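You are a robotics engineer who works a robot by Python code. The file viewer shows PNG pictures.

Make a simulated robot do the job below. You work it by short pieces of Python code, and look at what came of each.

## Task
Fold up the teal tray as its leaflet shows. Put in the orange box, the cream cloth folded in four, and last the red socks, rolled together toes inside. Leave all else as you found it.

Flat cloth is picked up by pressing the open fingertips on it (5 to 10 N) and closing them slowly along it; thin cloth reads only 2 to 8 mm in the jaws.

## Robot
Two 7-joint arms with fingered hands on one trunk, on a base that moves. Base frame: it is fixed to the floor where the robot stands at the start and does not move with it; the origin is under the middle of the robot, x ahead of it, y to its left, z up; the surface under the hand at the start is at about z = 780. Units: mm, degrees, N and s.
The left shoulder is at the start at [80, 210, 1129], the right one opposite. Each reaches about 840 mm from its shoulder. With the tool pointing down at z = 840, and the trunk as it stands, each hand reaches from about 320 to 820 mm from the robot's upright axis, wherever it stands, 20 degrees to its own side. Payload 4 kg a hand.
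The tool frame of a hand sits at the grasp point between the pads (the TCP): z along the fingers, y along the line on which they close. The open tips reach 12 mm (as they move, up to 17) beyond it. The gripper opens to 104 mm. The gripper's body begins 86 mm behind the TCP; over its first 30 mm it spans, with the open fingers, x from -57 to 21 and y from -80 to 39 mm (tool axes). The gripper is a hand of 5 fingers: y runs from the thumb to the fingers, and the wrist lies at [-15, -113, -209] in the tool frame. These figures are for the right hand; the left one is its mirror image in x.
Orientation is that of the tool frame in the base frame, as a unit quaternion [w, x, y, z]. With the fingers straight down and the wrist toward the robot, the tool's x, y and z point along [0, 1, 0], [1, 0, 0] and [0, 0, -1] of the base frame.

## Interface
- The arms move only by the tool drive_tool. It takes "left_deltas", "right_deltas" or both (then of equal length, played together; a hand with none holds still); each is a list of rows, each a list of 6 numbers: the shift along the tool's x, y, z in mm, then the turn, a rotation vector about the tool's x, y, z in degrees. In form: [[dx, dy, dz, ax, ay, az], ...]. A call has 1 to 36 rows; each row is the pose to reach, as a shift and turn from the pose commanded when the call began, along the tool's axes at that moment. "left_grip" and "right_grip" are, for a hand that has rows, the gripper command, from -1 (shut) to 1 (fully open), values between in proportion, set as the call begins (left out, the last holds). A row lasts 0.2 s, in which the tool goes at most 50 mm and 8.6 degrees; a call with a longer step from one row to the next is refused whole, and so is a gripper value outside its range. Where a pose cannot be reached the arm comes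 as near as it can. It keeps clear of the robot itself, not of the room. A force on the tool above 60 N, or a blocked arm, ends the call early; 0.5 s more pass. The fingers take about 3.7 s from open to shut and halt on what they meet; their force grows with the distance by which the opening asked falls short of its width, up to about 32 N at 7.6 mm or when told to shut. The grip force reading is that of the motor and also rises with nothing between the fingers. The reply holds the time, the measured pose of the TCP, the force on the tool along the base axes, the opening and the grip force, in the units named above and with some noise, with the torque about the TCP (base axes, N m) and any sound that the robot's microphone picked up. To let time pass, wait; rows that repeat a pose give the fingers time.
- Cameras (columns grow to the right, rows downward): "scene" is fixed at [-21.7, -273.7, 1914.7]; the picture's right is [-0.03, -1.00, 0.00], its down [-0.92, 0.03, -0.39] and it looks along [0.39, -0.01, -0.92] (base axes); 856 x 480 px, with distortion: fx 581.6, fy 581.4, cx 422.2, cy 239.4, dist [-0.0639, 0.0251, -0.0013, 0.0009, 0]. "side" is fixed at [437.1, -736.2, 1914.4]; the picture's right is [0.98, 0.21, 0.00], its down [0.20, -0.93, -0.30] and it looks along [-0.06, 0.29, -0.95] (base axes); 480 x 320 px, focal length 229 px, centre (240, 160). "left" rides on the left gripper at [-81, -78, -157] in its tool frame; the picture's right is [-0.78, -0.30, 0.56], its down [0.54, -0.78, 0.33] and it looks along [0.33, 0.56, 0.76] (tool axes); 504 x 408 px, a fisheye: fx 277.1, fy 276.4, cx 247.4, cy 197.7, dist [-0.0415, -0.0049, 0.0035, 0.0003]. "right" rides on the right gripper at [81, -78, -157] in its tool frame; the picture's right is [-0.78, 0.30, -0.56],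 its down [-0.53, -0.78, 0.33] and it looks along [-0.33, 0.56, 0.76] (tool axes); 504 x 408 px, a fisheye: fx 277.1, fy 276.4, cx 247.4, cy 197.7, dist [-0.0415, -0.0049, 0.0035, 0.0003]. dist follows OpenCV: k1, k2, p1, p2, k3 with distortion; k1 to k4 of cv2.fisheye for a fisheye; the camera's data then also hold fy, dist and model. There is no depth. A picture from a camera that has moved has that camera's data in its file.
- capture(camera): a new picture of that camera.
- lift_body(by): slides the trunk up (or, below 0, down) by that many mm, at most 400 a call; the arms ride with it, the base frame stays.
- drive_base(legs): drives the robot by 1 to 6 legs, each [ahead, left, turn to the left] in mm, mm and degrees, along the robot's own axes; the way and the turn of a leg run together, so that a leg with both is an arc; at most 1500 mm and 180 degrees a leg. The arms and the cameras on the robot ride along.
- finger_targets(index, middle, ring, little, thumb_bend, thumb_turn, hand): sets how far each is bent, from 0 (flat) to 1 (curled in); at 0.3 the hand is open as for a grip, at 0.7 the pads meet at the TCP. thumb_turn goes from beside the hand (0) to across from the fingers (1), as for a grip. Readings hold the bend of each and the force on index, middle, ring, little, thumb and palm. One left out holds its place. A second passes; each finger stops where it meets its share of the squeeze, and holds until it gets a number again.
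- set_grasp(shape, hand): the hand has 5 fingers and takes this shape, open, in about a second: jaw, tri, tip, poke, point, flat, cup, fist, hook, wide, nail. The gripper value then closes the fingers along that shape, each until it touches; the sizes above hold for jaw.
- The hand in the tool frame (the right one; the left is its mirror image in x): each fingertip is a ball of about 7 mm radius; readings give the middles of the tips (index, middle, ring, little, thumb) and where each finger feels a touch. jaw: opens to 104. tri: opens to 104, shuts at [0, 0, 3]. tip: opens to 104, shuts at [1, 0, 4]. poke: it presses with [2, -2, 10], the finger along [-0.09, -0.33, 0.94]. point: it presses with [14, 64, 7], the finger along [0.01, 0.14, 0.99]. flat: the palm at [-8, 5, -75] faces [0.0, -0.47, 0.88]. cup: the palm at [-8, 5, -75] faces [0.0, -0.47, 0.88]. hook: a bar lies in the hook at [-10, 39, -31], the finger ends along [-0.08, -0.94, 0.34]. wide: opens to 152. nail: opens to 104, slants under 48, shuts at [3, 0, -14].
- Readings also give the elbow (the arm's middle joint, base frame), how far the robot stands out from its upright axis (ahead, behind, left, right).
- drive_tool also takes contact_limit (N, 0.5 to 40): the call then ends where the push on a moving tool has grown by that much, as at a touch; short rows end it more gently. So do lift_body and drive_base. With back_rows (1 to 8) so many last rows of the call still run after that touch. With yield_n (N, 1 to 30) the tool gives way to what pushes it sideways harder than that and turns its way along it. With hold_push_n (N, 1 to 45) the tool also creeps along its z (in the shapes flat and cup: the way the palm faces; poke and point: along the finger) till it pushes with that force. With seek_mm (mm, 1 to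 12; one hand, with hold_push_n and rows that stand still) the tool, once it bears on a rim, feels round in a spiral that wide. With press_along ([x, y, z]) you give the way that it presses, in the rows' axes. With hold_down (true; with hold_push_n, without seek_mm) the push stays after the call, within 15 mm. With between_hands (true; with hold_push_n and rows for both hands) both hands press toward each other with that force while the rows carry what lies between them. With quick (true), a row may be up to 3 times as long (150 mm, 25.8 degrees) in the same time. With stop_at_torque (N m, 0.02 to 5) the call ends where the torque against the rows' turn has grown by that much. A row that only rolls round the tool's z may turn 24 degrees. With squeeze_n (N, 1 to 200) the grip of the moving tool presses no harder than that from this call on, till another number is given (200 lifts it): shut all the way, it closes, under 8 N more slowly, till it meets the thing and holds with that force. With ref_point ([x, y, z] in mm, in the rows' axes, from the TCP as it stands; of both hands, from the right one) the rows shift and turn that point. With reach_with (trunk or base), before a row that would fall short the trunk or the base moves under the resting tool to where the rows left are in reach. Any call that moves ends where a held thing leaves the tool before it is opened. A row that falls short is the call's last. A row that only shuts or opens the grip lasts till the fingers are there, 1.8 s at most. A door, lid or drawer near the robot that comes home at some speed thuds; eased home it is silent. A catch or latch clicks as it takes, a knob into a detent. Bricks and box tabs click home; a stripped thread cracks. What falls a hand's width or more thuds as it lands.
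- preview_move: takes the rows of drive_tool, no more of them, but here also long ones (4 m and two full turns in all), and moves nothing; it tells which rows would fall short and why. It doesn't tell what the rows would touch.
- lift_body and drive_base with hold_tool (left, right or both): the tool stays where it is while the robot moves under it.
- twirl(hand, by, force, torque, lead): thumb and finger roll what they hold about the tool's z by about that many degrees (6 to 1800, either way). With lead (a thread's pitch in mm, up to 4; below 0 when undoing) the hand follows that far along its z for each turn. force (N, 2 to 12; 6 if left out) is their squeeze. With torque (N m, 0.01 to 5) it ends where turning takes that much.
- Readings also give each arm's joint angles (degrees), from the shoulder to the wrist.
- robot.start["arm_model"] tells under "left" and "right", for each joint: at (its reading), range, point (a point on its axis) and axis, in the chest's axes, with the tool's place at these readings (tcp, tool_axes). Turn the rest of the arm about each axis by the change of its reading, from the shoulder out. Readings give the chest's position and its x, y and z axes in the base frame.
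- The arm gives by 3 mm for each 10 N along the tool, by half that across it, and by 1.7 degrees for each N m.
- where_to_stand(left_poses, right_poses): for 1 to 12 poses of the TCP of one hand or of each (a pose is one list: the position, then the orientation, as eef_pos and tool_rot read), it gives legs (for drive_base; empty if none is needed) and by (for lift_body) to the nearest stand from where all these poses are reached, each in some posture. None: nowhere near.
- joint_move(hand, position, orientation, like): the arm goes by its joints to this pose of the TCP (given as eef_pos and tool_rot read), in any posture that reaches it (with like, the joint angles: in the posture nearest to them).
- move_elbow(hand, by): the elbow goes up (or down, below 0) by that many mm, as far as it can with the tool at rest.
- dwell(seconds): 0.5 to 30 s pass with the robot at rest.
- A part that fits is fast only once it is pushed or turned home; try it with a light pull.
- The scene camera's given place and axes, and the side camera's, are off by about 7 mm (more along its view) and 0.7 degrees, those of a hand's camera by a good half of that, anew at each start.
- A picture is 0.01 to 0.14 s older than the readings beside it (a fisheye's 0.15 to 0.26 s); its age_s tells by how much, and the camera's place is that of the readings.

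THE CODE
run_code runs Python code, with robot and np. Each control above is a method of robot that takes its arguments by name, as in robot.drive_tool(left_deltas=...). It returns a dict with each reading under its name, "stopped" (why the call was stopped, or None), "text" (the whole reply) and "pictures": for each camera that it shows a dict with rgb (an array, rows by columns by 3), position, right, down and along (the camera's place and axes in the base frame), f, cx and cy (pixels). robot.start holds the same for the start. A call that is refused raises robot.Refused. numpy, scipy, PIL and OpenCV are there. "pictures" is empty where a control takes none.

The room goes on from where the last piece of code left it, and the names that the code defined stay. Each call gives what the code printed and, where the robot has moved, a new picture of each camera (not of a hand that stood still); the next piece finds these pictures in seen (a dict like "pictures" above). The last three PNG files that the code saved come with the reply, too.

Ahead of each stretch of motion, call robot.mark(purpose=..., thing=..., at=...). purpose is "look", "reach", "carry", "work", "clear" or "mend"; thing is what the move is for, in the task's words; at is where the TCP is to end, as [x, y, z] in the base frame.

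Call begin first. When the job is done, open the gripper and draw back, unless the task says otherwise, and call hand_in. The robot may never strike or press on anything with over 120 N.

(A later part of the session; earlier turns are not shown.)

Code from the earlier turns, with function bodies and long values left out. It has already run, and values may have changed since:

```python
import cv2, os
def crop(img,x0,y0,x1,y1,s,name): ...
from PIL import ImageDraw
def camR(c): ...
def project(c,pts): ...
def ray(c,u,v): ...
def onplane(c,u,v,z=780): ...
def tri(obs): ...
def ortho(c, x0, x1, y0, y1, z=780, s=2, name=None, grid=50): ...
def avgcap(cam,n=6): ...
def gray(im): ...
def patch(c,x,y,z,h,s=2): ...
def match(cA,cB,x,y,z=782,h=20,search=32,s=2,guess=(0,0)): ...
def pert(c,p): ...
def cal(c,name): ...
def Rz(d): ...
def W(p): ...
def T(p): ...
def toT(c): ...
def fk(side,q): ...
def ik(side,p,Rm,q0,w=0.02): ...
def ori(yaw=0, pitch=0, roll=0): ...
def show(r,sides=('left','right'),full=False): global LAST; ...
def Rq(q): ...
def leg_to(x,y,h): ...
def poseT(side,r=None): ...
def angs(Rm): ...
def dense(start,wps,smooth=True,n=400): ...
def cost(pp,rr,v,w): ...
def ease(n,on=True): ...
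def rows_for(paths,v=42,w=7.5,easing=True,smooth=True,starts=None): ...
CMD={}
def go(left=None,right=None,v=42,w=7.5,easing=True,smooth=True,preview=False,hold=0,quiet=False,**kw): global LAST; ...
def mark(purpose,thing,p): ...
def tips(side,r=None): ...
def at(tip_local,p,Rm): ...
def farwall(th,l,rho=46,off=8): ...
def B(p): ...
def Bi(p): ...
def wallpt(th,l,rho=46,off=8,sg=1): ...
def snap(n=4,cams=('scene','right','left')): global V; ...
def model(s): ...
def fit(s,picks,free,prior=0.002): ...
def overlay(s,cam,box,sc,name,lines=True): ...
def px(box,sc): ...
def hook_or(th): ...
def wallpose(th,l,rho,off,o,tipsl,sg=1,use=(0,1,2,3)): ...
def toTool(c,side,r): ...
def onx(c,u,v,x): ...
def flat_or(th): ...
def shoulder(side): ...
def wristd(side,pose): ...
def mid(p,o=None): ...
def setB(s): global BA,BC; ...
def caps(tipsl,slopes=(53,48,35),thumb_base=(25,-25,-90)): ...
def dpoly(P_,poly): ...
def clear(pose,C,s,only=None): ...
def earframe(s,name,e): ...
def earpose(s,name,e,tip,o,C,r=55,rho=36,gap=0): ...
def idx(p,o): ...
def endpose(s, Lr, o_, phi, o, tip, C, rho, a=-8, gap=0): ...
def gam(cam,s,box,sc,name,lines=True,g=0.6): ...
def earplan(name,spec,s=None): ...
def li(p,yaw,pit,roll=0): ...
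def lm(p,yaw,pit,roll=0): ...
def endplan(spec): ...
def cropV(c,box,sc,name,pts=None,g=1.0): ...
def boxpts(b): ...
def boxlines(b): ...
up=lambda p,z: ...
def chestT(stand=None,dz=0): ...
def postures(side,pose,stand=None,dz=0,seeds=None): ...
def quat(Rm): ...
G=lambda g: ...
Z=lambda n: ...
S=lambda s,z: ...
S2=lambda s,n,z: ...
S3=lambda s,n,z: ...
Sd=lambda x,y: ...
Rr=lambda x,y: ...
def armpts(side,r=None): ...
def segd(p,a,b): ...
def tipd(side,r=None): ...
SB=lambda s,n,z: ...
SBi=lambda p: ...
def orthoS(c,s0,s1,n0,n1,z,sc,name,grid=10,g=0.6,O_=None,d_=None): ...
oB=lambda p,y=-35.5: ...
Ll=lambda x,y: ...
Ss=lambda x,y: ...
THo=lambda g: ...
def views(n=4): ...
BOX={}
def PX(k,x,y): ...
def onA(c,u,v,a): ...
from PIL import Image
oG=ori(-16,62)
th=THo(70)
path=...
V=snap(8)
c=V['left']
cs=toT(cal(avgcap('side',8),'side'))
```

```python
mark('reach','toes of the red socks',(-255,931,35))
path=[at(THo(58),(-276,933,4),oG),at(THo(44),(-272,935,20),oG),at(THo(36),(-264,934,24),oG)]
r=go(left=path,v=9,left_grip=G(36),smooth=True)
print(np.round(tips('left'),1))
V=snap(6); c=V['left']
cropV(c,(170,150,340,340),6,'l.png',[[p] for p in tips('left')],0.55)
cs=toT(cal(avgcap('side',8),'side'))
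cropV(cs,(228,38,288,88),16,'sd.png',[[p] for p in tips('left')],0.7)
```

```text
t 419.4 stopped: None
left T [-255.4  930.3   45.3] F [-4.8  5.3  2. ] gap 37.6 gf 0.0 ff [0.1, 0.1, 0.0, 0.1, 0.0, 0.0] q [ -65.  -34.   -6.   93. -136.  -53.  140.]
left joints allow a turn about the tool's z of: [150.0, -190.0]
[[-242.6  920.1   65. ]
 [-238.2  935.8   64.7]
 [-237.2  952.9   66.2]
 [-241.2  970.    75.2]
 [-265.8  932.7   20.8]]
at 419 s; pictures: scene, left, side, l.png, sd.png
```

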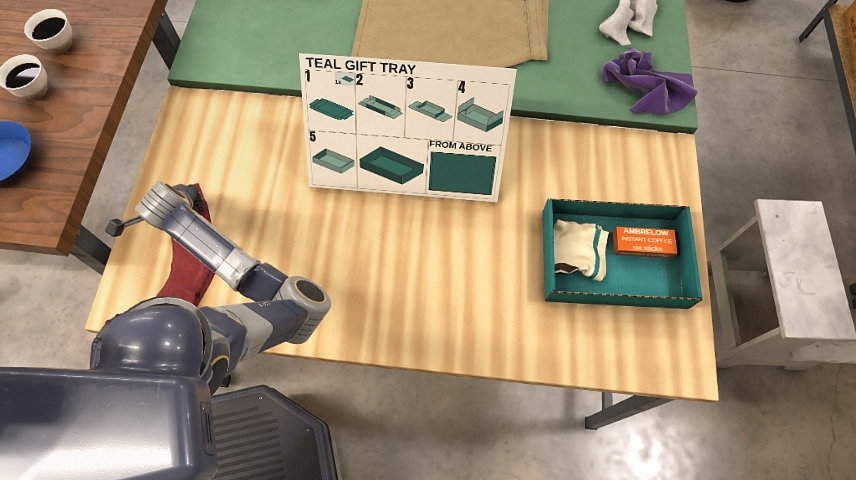

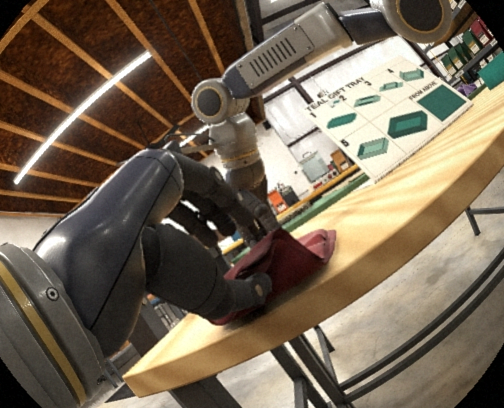

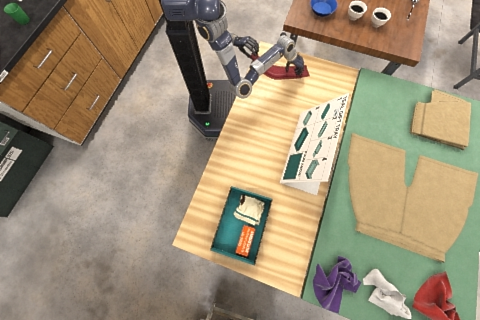

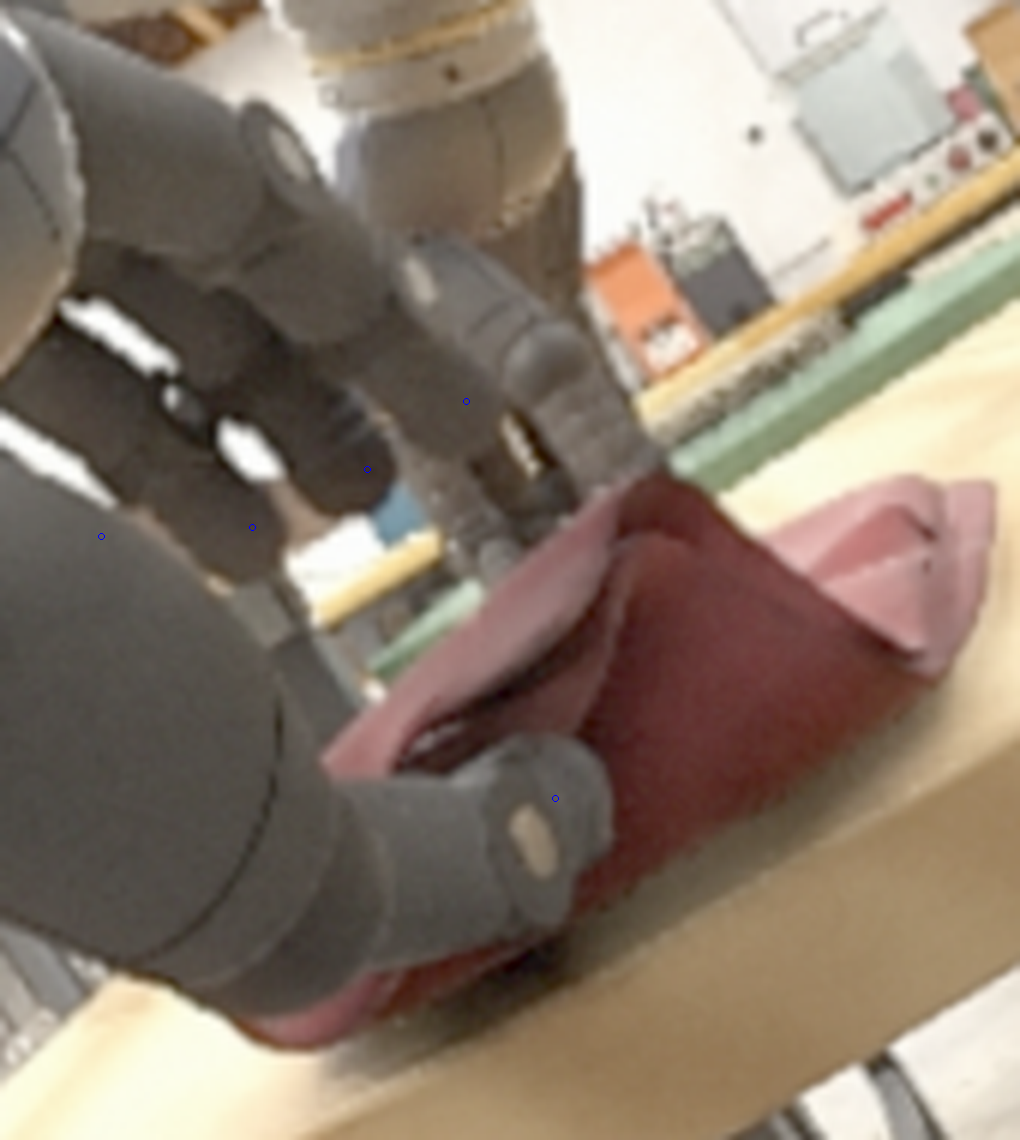

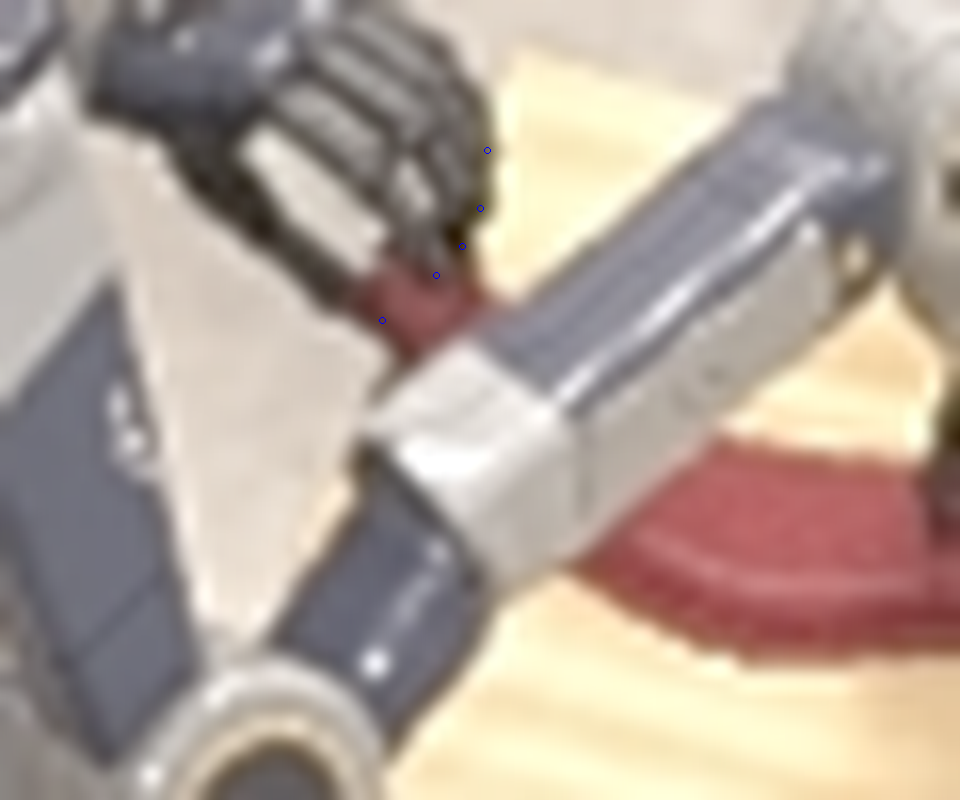

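```python
mark('reach','toes of the red socks',(-252,938,32))
r=go(left=[((-253,936,36),oG),((-251,938,31),oG)],v=4,left_grip=-1,squeeze_n=12,hold=5)
print(np.round(tips('left'),1), tipd('left'))
V=snap(6); c=V['left']
cropV(c,(170,150,340,340),6,'l.png',[[p] for p in tips('left')],0.55)
cs=toT(cal(avgcap('side',8),'side'))
cropV(cs,(228,38,288,88),16,'sd.png',[[p] for p in tips('left')],0.7)
```

```text
t 422.1 stopped: None
left T [-251.4  937.1   28. ] F [-4.6  1.8  5.6] gap 0.0 gf 12.1 ff [0.0, 0.1, 0.1, 0.1, 0.1, 0.1] q [ -66.  -33.   -4.   89. -138.  -54.  144.]
left joints allow a turn about the tool's z of: [90.0, -200.0]
[[-249.   928.1   28.7]
 [-242.3  945.5   29.3]
 [-243.3  962.4   27.2]
 [-248.7  980.6   35.3]
 [-251.8  938.4   17.5]] [15.5 16.7 27.2]
at 422 s; pictures: scene, left, side, l.png, sd.png
```

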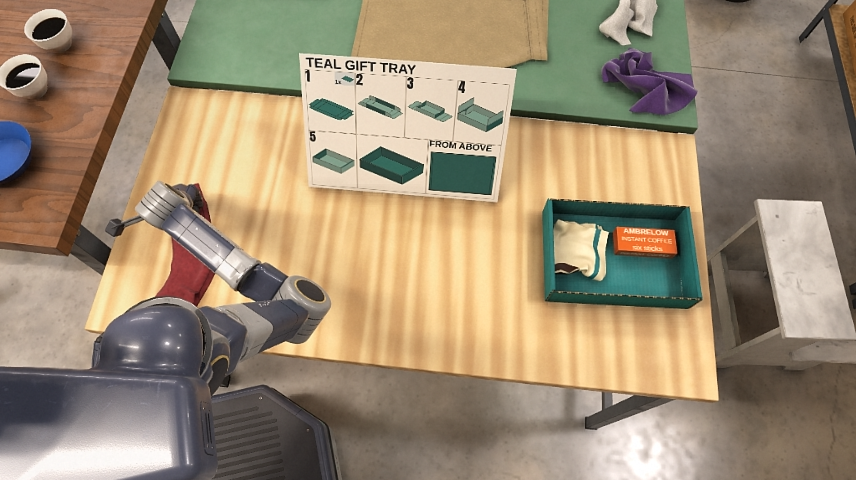

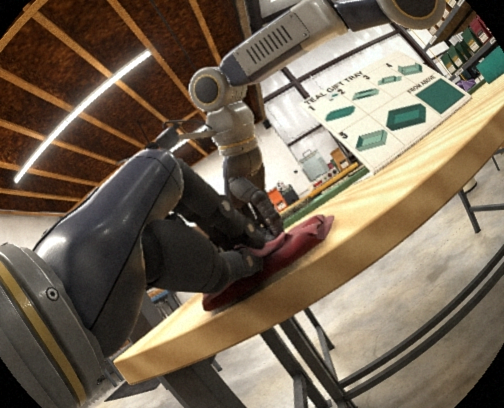

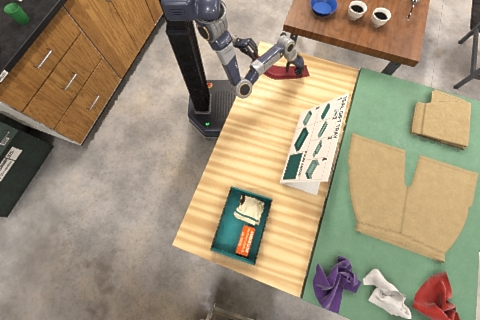

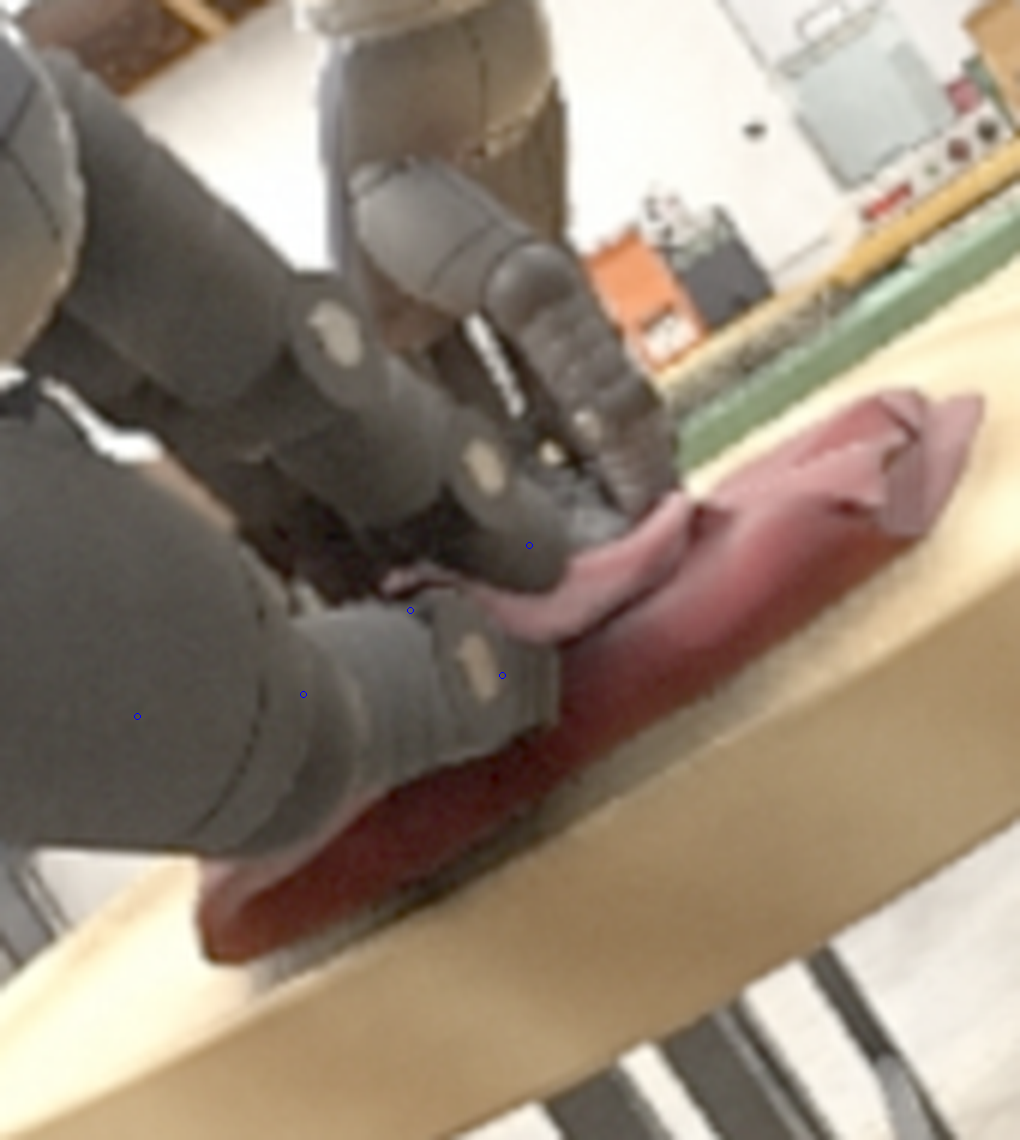

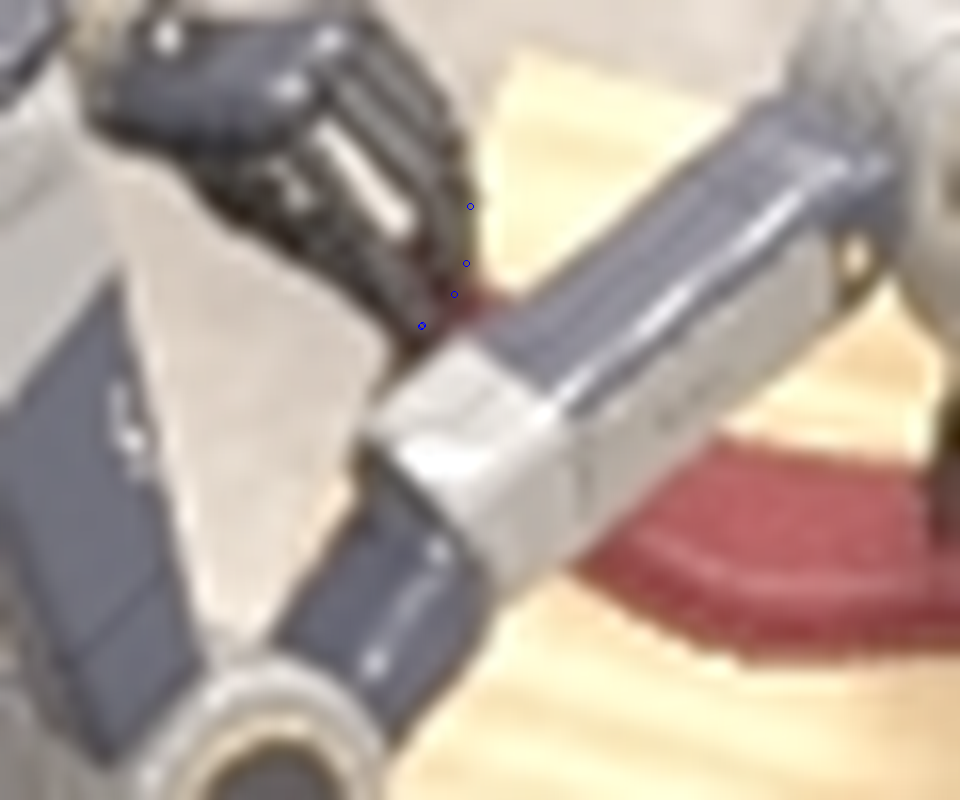

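```python
O=np.array([-251.,938.]); fd=-19.
def X(x,z,y=0,O_=None,f_=None):
    o=O if O_ is None else np.array(O_); f=np.radians(fd if f_ is None else f_)
    return np.array([o[0]+x*np.cos(f)-y*np.sin(f),o[1]+x*np.sin(f)+y*np.cos(f),z])
pR=[((-20,925,55),ori(35,-5)),((-40,850,85),ori(58,8)),((-90,750,60),ori(85,28))]
pL=[(X(6,50),ori(-17,42)),(X(22,70),ori(-18,12))]
go(left=pL,right=pR,preview=True)
for ps in postures('right',pR[-1]): print(ps)
```

```text
11 rows; every row is in reach
left fingertips at the last pose, as now bent (base frame): [[311.0, 231.0, 843.0], [320.0, 248.0, 842.0], [323.0, 264.0, 846.0], [329.0, 279.0, 859.0], [304.0, 245.0, 841.0]]
right fingertips at the last pose, as now bent (base frame): [[424.0, 66.0, 846.0], [440.0, 62.0, 846.0], [456.0, 57.0, 849.0], [469.0, 50.0, 861.0], [419.0, 20.0, 823.0]]
(array([  95.,   13.,  -58.,   92.,   78., -104.,  -87.]), np.float64(0.1), 11, array([-374.,  633.,  126.]))
(array([  95.,   13.,  -58.,   92.,   78., -104.,  -87.]), np.float64(0.1), 11, array([-374.,  633.,  126.]))
(array([  95.,   13.,  -58.,   92.,   78., -104.,  -87.]), np.float64(0.0), 11, array([-374.,  633.,  126.]))
(array([  96.,   13.,  -58.,   92.,   78., -104.,  -87.]), np.float64(0.0), 11, array([-374.,  633.,  126.]))
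(array([  96.,   13.,  -58.,   92.,   78., -104.,  -87.]), np.float64(0.1), 11, array([-374.,  632.,  126.]))
at 422 s; pictures: scene, side
```

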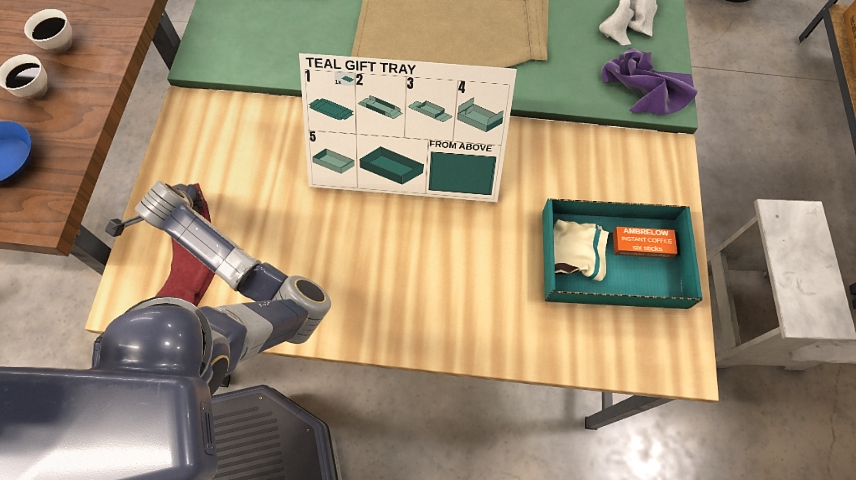

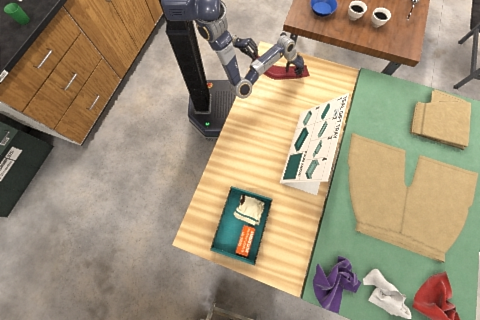

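```python
mark('work','red socks (start rolling at the toes)',pL[-1][0])
CMD.pop('right',None)
r=go(left=pL,right=pR,squeeze_n=15)
print(tipd('left'))
def look(p,hwL=85,hwR=75,n=5,scene=False):
    snap(n); p=np.array(p,float)
    for k,nm,hw in(('left','l.png',hwL),('right','r.png',hwR),('scene','s.png',55)):
        if k=='scene' and not scene: continue
        c=V[k]; u,v=project(c,p[None])[0]; H,Wd=c['rgb'].shape[:2]; sc=round(470/hw,1)
        x0=int(np.clip(u-hw,0,Wd-2*hw)); y0=int(np.clip(v-hw,0,H-2*hw)); BOX[k]=(x0,y0,sc)
        cropV(c,(x0,y0,x0+2*hw,y0+2*hw),sc,nm,None,0.6)
look(X(40,40))
```

```text
t 426.3 stopped: None
left T [-230.3  930.    66.2] F [-1.5  1.3  3.1] gap 0.0 gf 15.3 ff [0.0, 0.0, 0.0, 0.0, 0.0, 0.0] q [-73. -18.  15. 125. -14. -62.  24.]
right T [-90.5 749.8  57.4] F [-1.5 -1.2  0.6] gap 35.2 gf 0.0 ff [0.0, 0.0, 0.0, 0.0, 0.1, 0.1] q [ 107.   50. -106.   93.  115.  -67.  -90.]
left joints allow a turn about the tool's z of: [90.0, -80.0]
right joints allow a turn about the tool's z of: [90.0, -130.0]
[13.5 15.7 26.9]
at 426 s; pictures: scene, right, left, side, l.png, r.png
```

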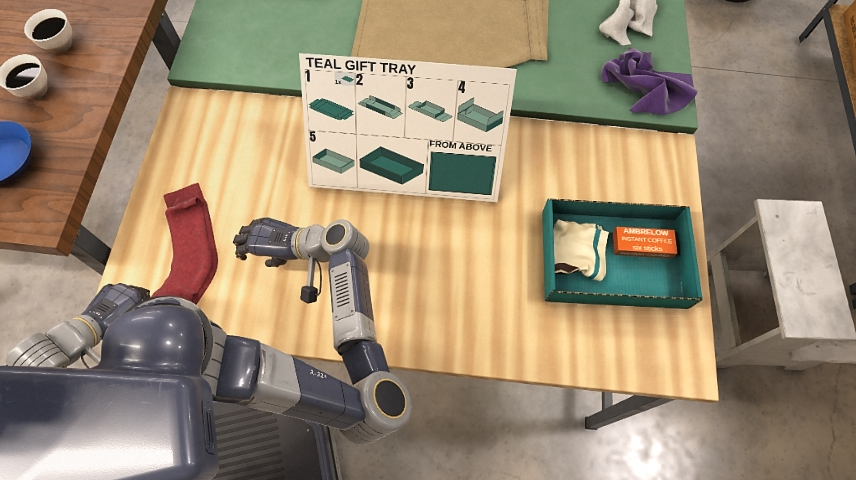

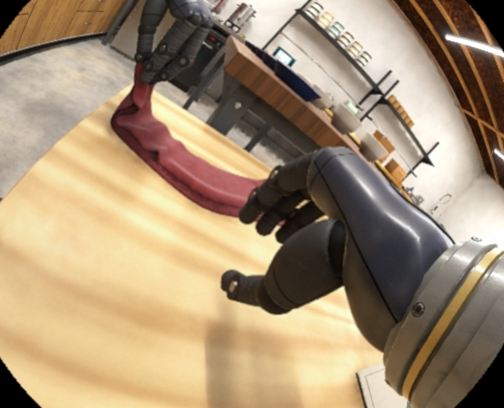

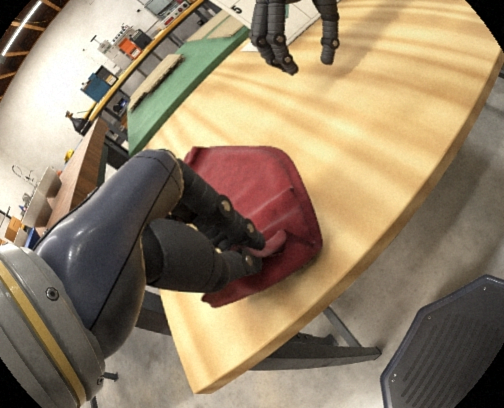

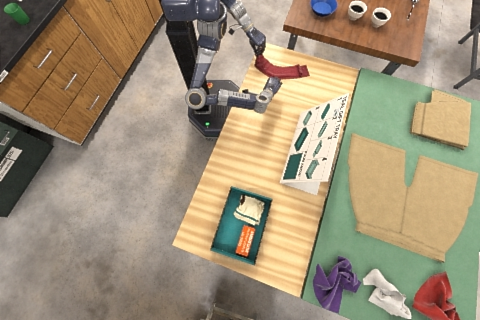

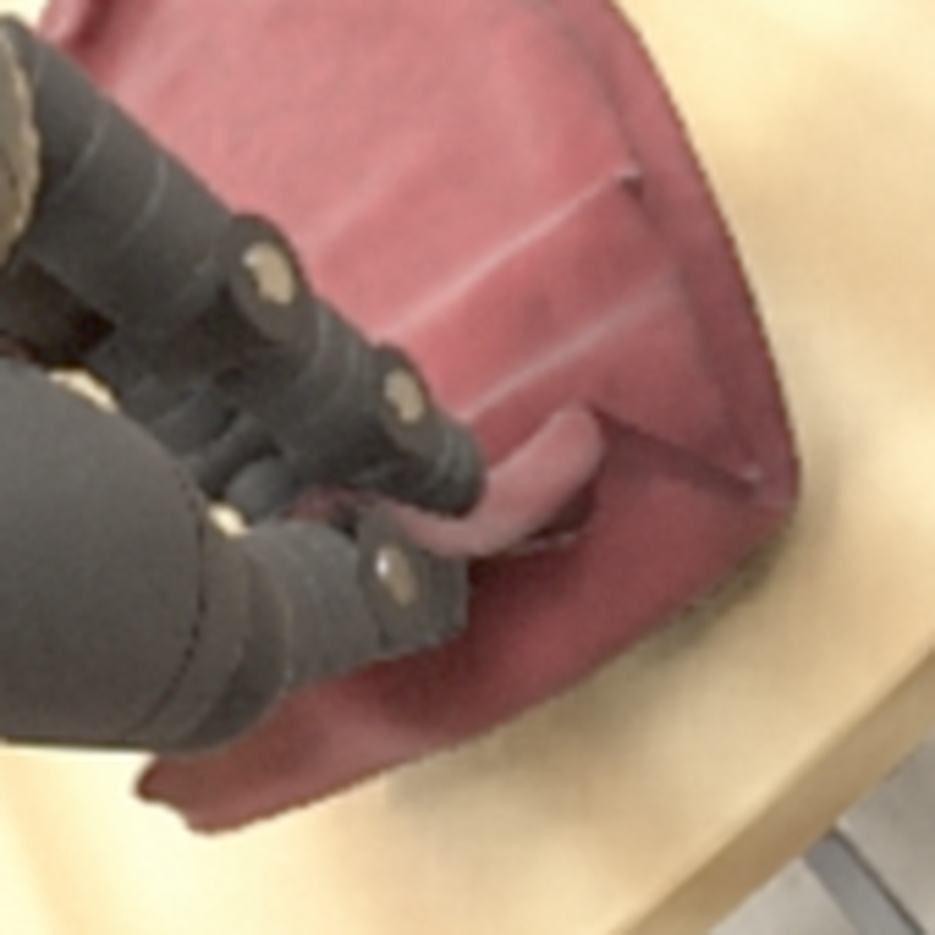

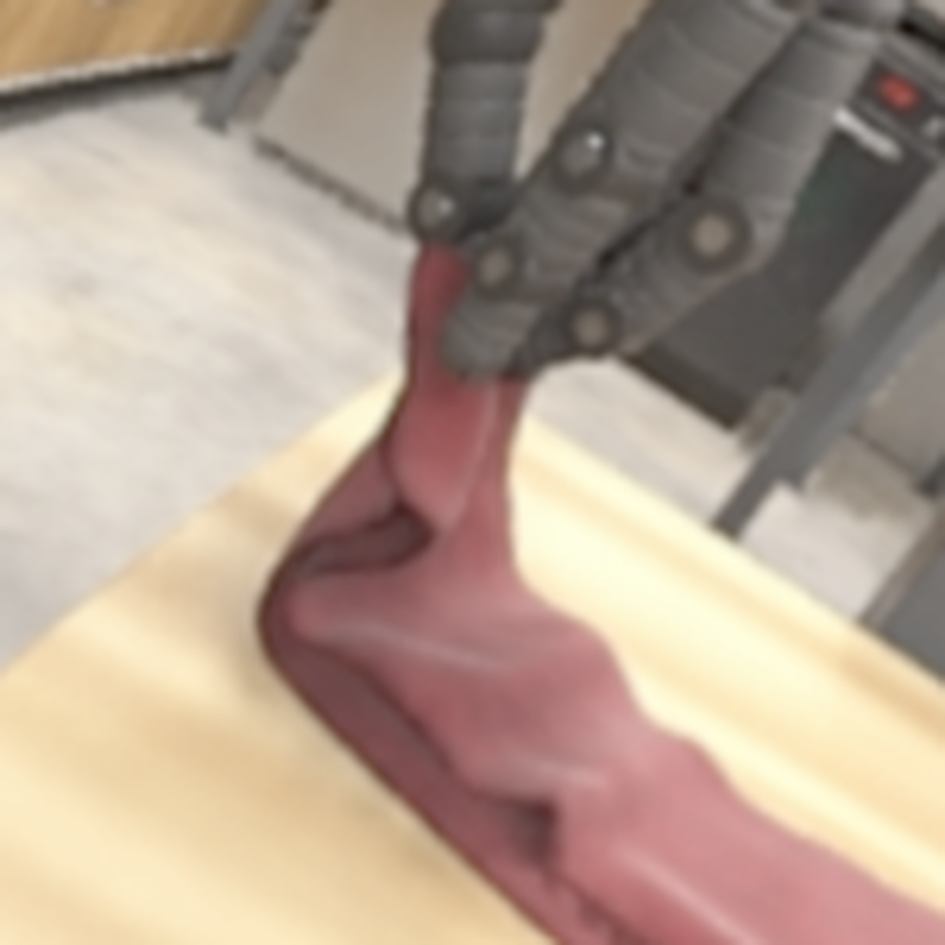

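```python
def sidev(c,y=-42,x0=-50,x1=190,z0=-30,z1=110,s=4.2,name='sv.png',g=0.6):
    Wd=int((x1-x0)*s);H=int((z1-z0)*s)
    xx,zz=np.meshgrid(x0+np.arange(Wd)/s,z1-np.arange(H)/s)
    f=np.radians(fd)
    pts=np.stack([O[0]+xx*np.cos(f)-y*np.sin(f),O[1]+xx*np.sin(f)+y*np.cos(f),zz],-1).reshape(-1,3)
    uv=project(c,pts).astype(np.float32)
    im=cv2.remap(c['rgb'],uv[:,0].reshape(H,Wd),uv[:,1].reshape(H,Wd),cv2.INTER_CUBIC)
    I=Image.fromarray((255*(im/255.)**g).astype(np.uint8)); d=ImageDraw.Draw(I)
    for x in range(int(np.ceil(x0/20))*20,int(x1)+1,20):
        d.text(((x-x0)*s-6,H-12),str(x),fill=(0,0,255))
        for z in range(0,int(z1)+1,20):
            px,py=(x-x0)*s,(z1-z)*s; d.line([px-3,py,px+3,py],fill=(0,0,255));d.line([px,py-3,px,py+3],fill=(0,0,255))
    for z in range(0,int(z1)+1,20): d.text((2,(z1-z)*s-5),str(z),fill=(0,0,255))
    I.save(name)
def Xi(p):
    p=np.atleast_2d(p); f=np.radians(fd); d=p[:,:2]-O
    return np.round(np.c_[d@[np.cos(f),np.sin(f)],d@[-np.sin(f),np.cos(f)],p[:,2]],1)
snap(8)
sidev(V['right'])
ortho(V['right'],-290,120,820,1040,z=5,s=2.4,name='o.png')
ortho(V['scene'],-290,120,820,1040,z=5,s=2.4,name='o2.png')
print(Xi(tips('left')), V['right']['position'])
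```

```text
[[25.9 -8.7 63. ]
 [26.8 10.8 61.8]
 [21.5 25.7 65.1]
 [20.8 41.6 78.1]
 [15.7 -0.2 60.7]] [-183.73406763  614.33245912  162.04787973]
at 426 s; pictures: sv.png, o.png, o2.png
```

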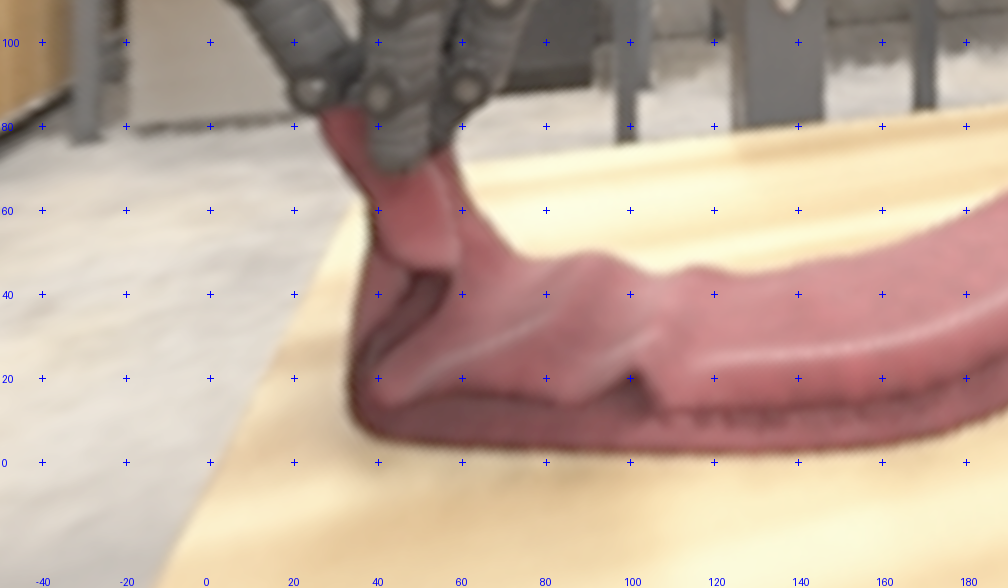

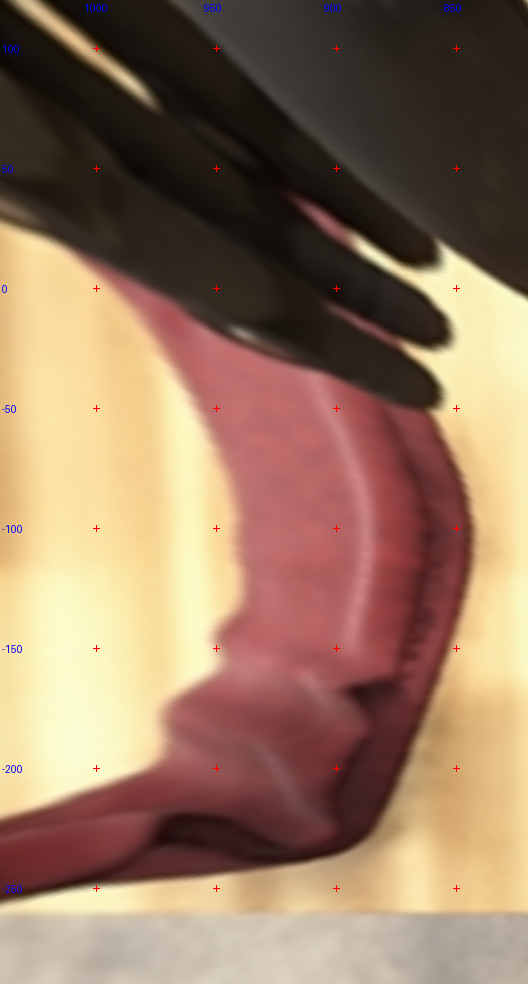

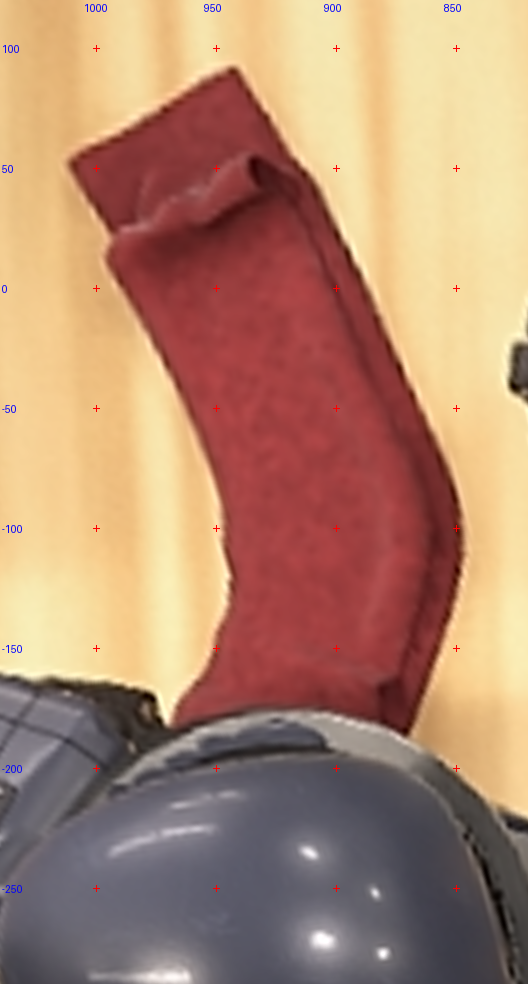

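```python
c=V['left']; x0,y0,sc=BOX['left']
for uv in [(795,510),(500,690),(200,830),(140,790),(750,475),(630,178),(700,150)]:
    p=onplane(c,x0+uv[0]/sc-.5,y0+uv[1]/sc-.5,10); print(uv,np.round(p),Xi(p))
ortho(c,-290,-90,830,1030,z=8,s=4,name='o.png',grid=25)
pL=[(X(42,66,0),ori(-18,-15)),(X(70,54,0),ori(-18,-38)),(X(92,38,0),ori(-18,-50))]
go(left=pL,preview=True)
```

```text
(795, 510) [-237.  896.   10.] [[ 26.4 -34.8  10. ]]
(500, 690) [-223.  950.   10.] [[22.4 20.3 10. ]]
(200, 830) [-202. 1013.   10.] [[22.  86.4 10. ]]
(140, 790) [-185. 1021.   10.] [[ 35.2 100.4  10. ]]
(750, 475) [-227.  898.   10.] [[ 35.7 -30.2  10. ]]
(630, 178) [-164.  877.   10.] [[102.5 -29.2  10. ]]
(700, 150) [-171.  865.   10.] [[ 98.9 -43.1  10. ]]
10 rows; every row is in reach
left fingertips at the last pose, as now bent (base frame): [[369.0, 202.0, 809.0], [377.0, 220.0, 808.0], [384.0, 233.0, 813.0], [401.0, 243.0, 820.0], [366.0, 213.0, 818.0]]
at 426 s; pictures: scene, side, o.png
```

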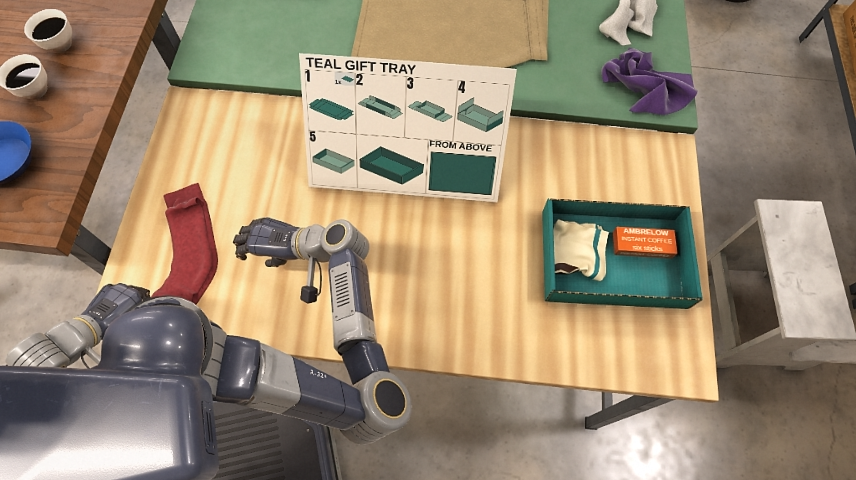

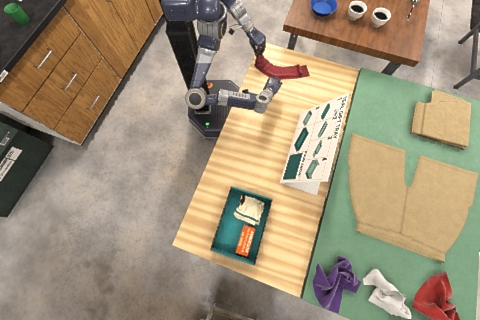

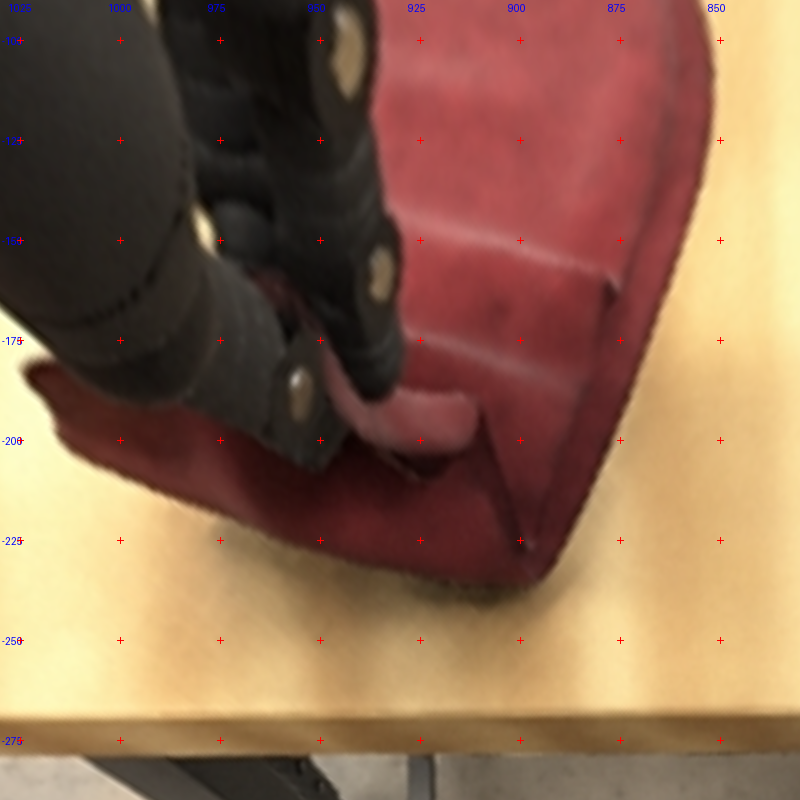

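```python
mark('work','red socks (first turn of the roll)',pL[-1][0])
r=go(left=pL)
print(tipd('left'), Xi(tips('left')))
look(X(60,25)); sidev(V['right'])
```

```text
t 428.9 stopped: None
left T [-163.5  907.1   33.4] F [-2.2 -2.6  5.4] gap 0.0 gf 15.2 ff [0.1, 0.1, 0.0, 0.0, 0.0, 0.0] q [ -54.   44.   21.   58.  -15. -112.   -2.]
left joints allow a turn about the tool's z of: [80.0, -70.0]
[13.5 15.7 26.9] [[ 91.8  -8.7  28.7]
 [ 90.9  10.8  27.1]
 [ 91.1  25.7  33.1]
 [102.1  41.9  39.6]
 [ 84.9  -0.2  36.5]]
at 430 s; pictures: scene, left, side, l.png, r.png, sv.png
```

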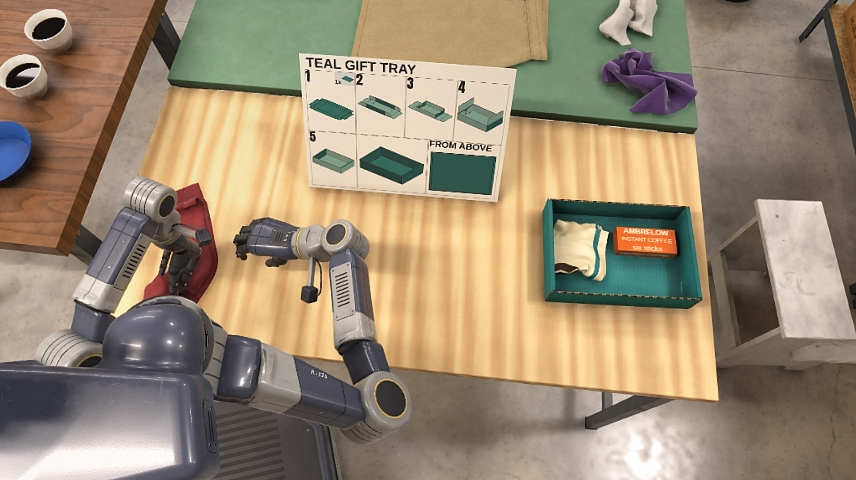

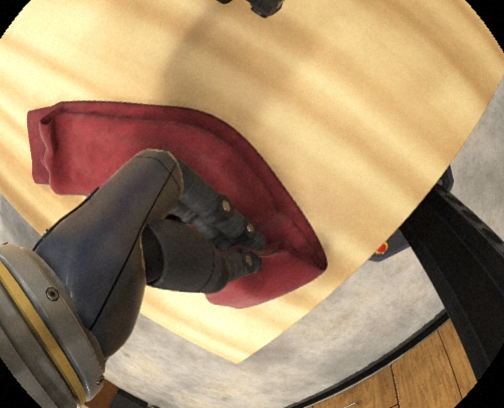

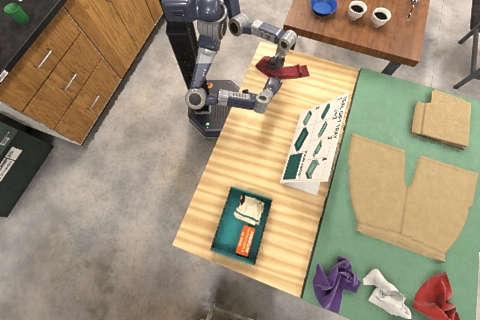

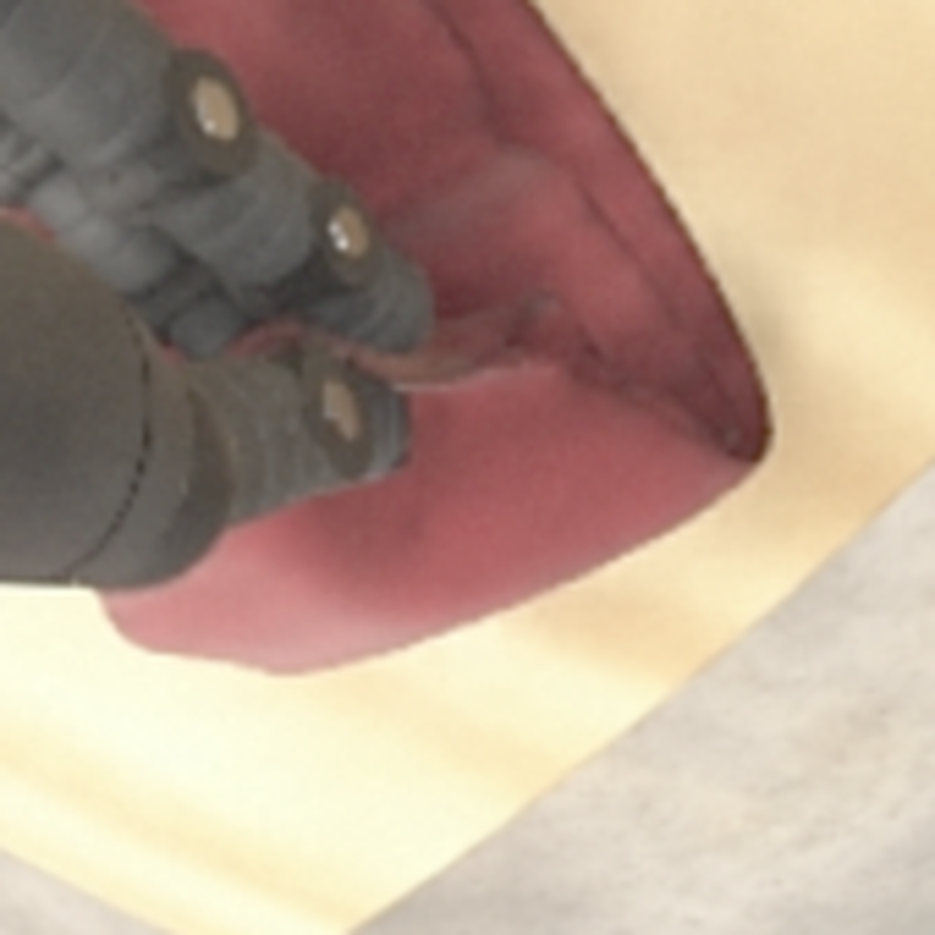

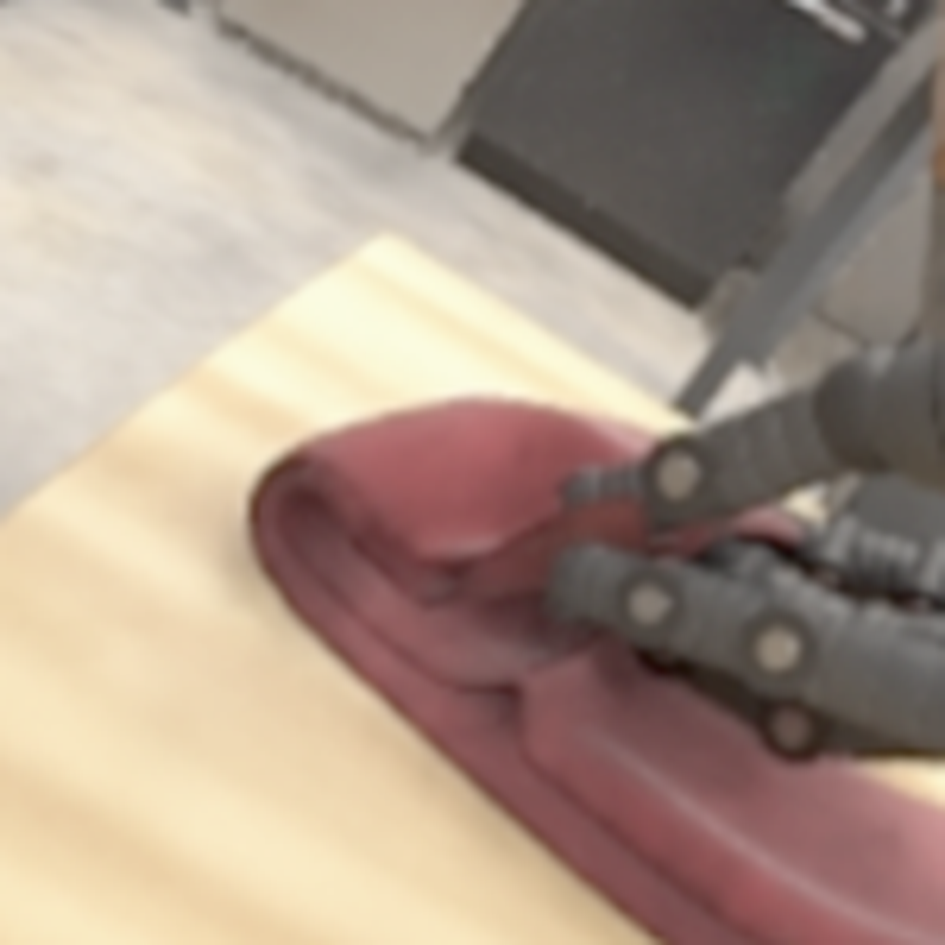

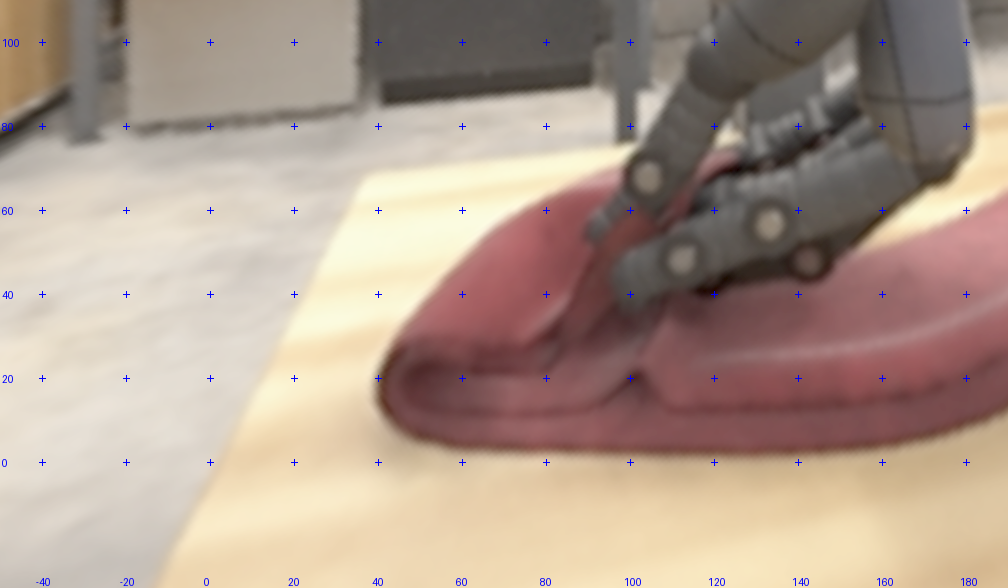

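```python
mark('work','red socks (first turn of the roll)',X(104,38))
r=go(left=[(X(103,39,0),ori(-18,-50))],v=4,left_grip=G(16),hold=1)
print(tipd('left'), Xi(tips('left')))
look(X(60,25)); sidev(V['right'])
```

```text
t 431.1 stopped: None
left T [-153.5  904.1   34.3] F [-1.7 -2.5  5.1] gap 18.1 gf 0.0 ff [0.0, 0.0, 0.0, 0.0, 0.0, 0.1] q [ -54.   46.   21.   54.  -16. -111.   -2.]
left joints allow a turn about the tool's z of: [70.0, -70.0]
[31.7 34.1 41.8] [[109.9  -6.2  20.4]
 [110.5  11.1  19.5]
 [112.8  27.4  22.6]
 [123.4  43.2  28.3]
 [ 90.6  -0.2  44.8]]
at 431 s; pictures: scene, left, side, l.png, r.png, sv.png
```

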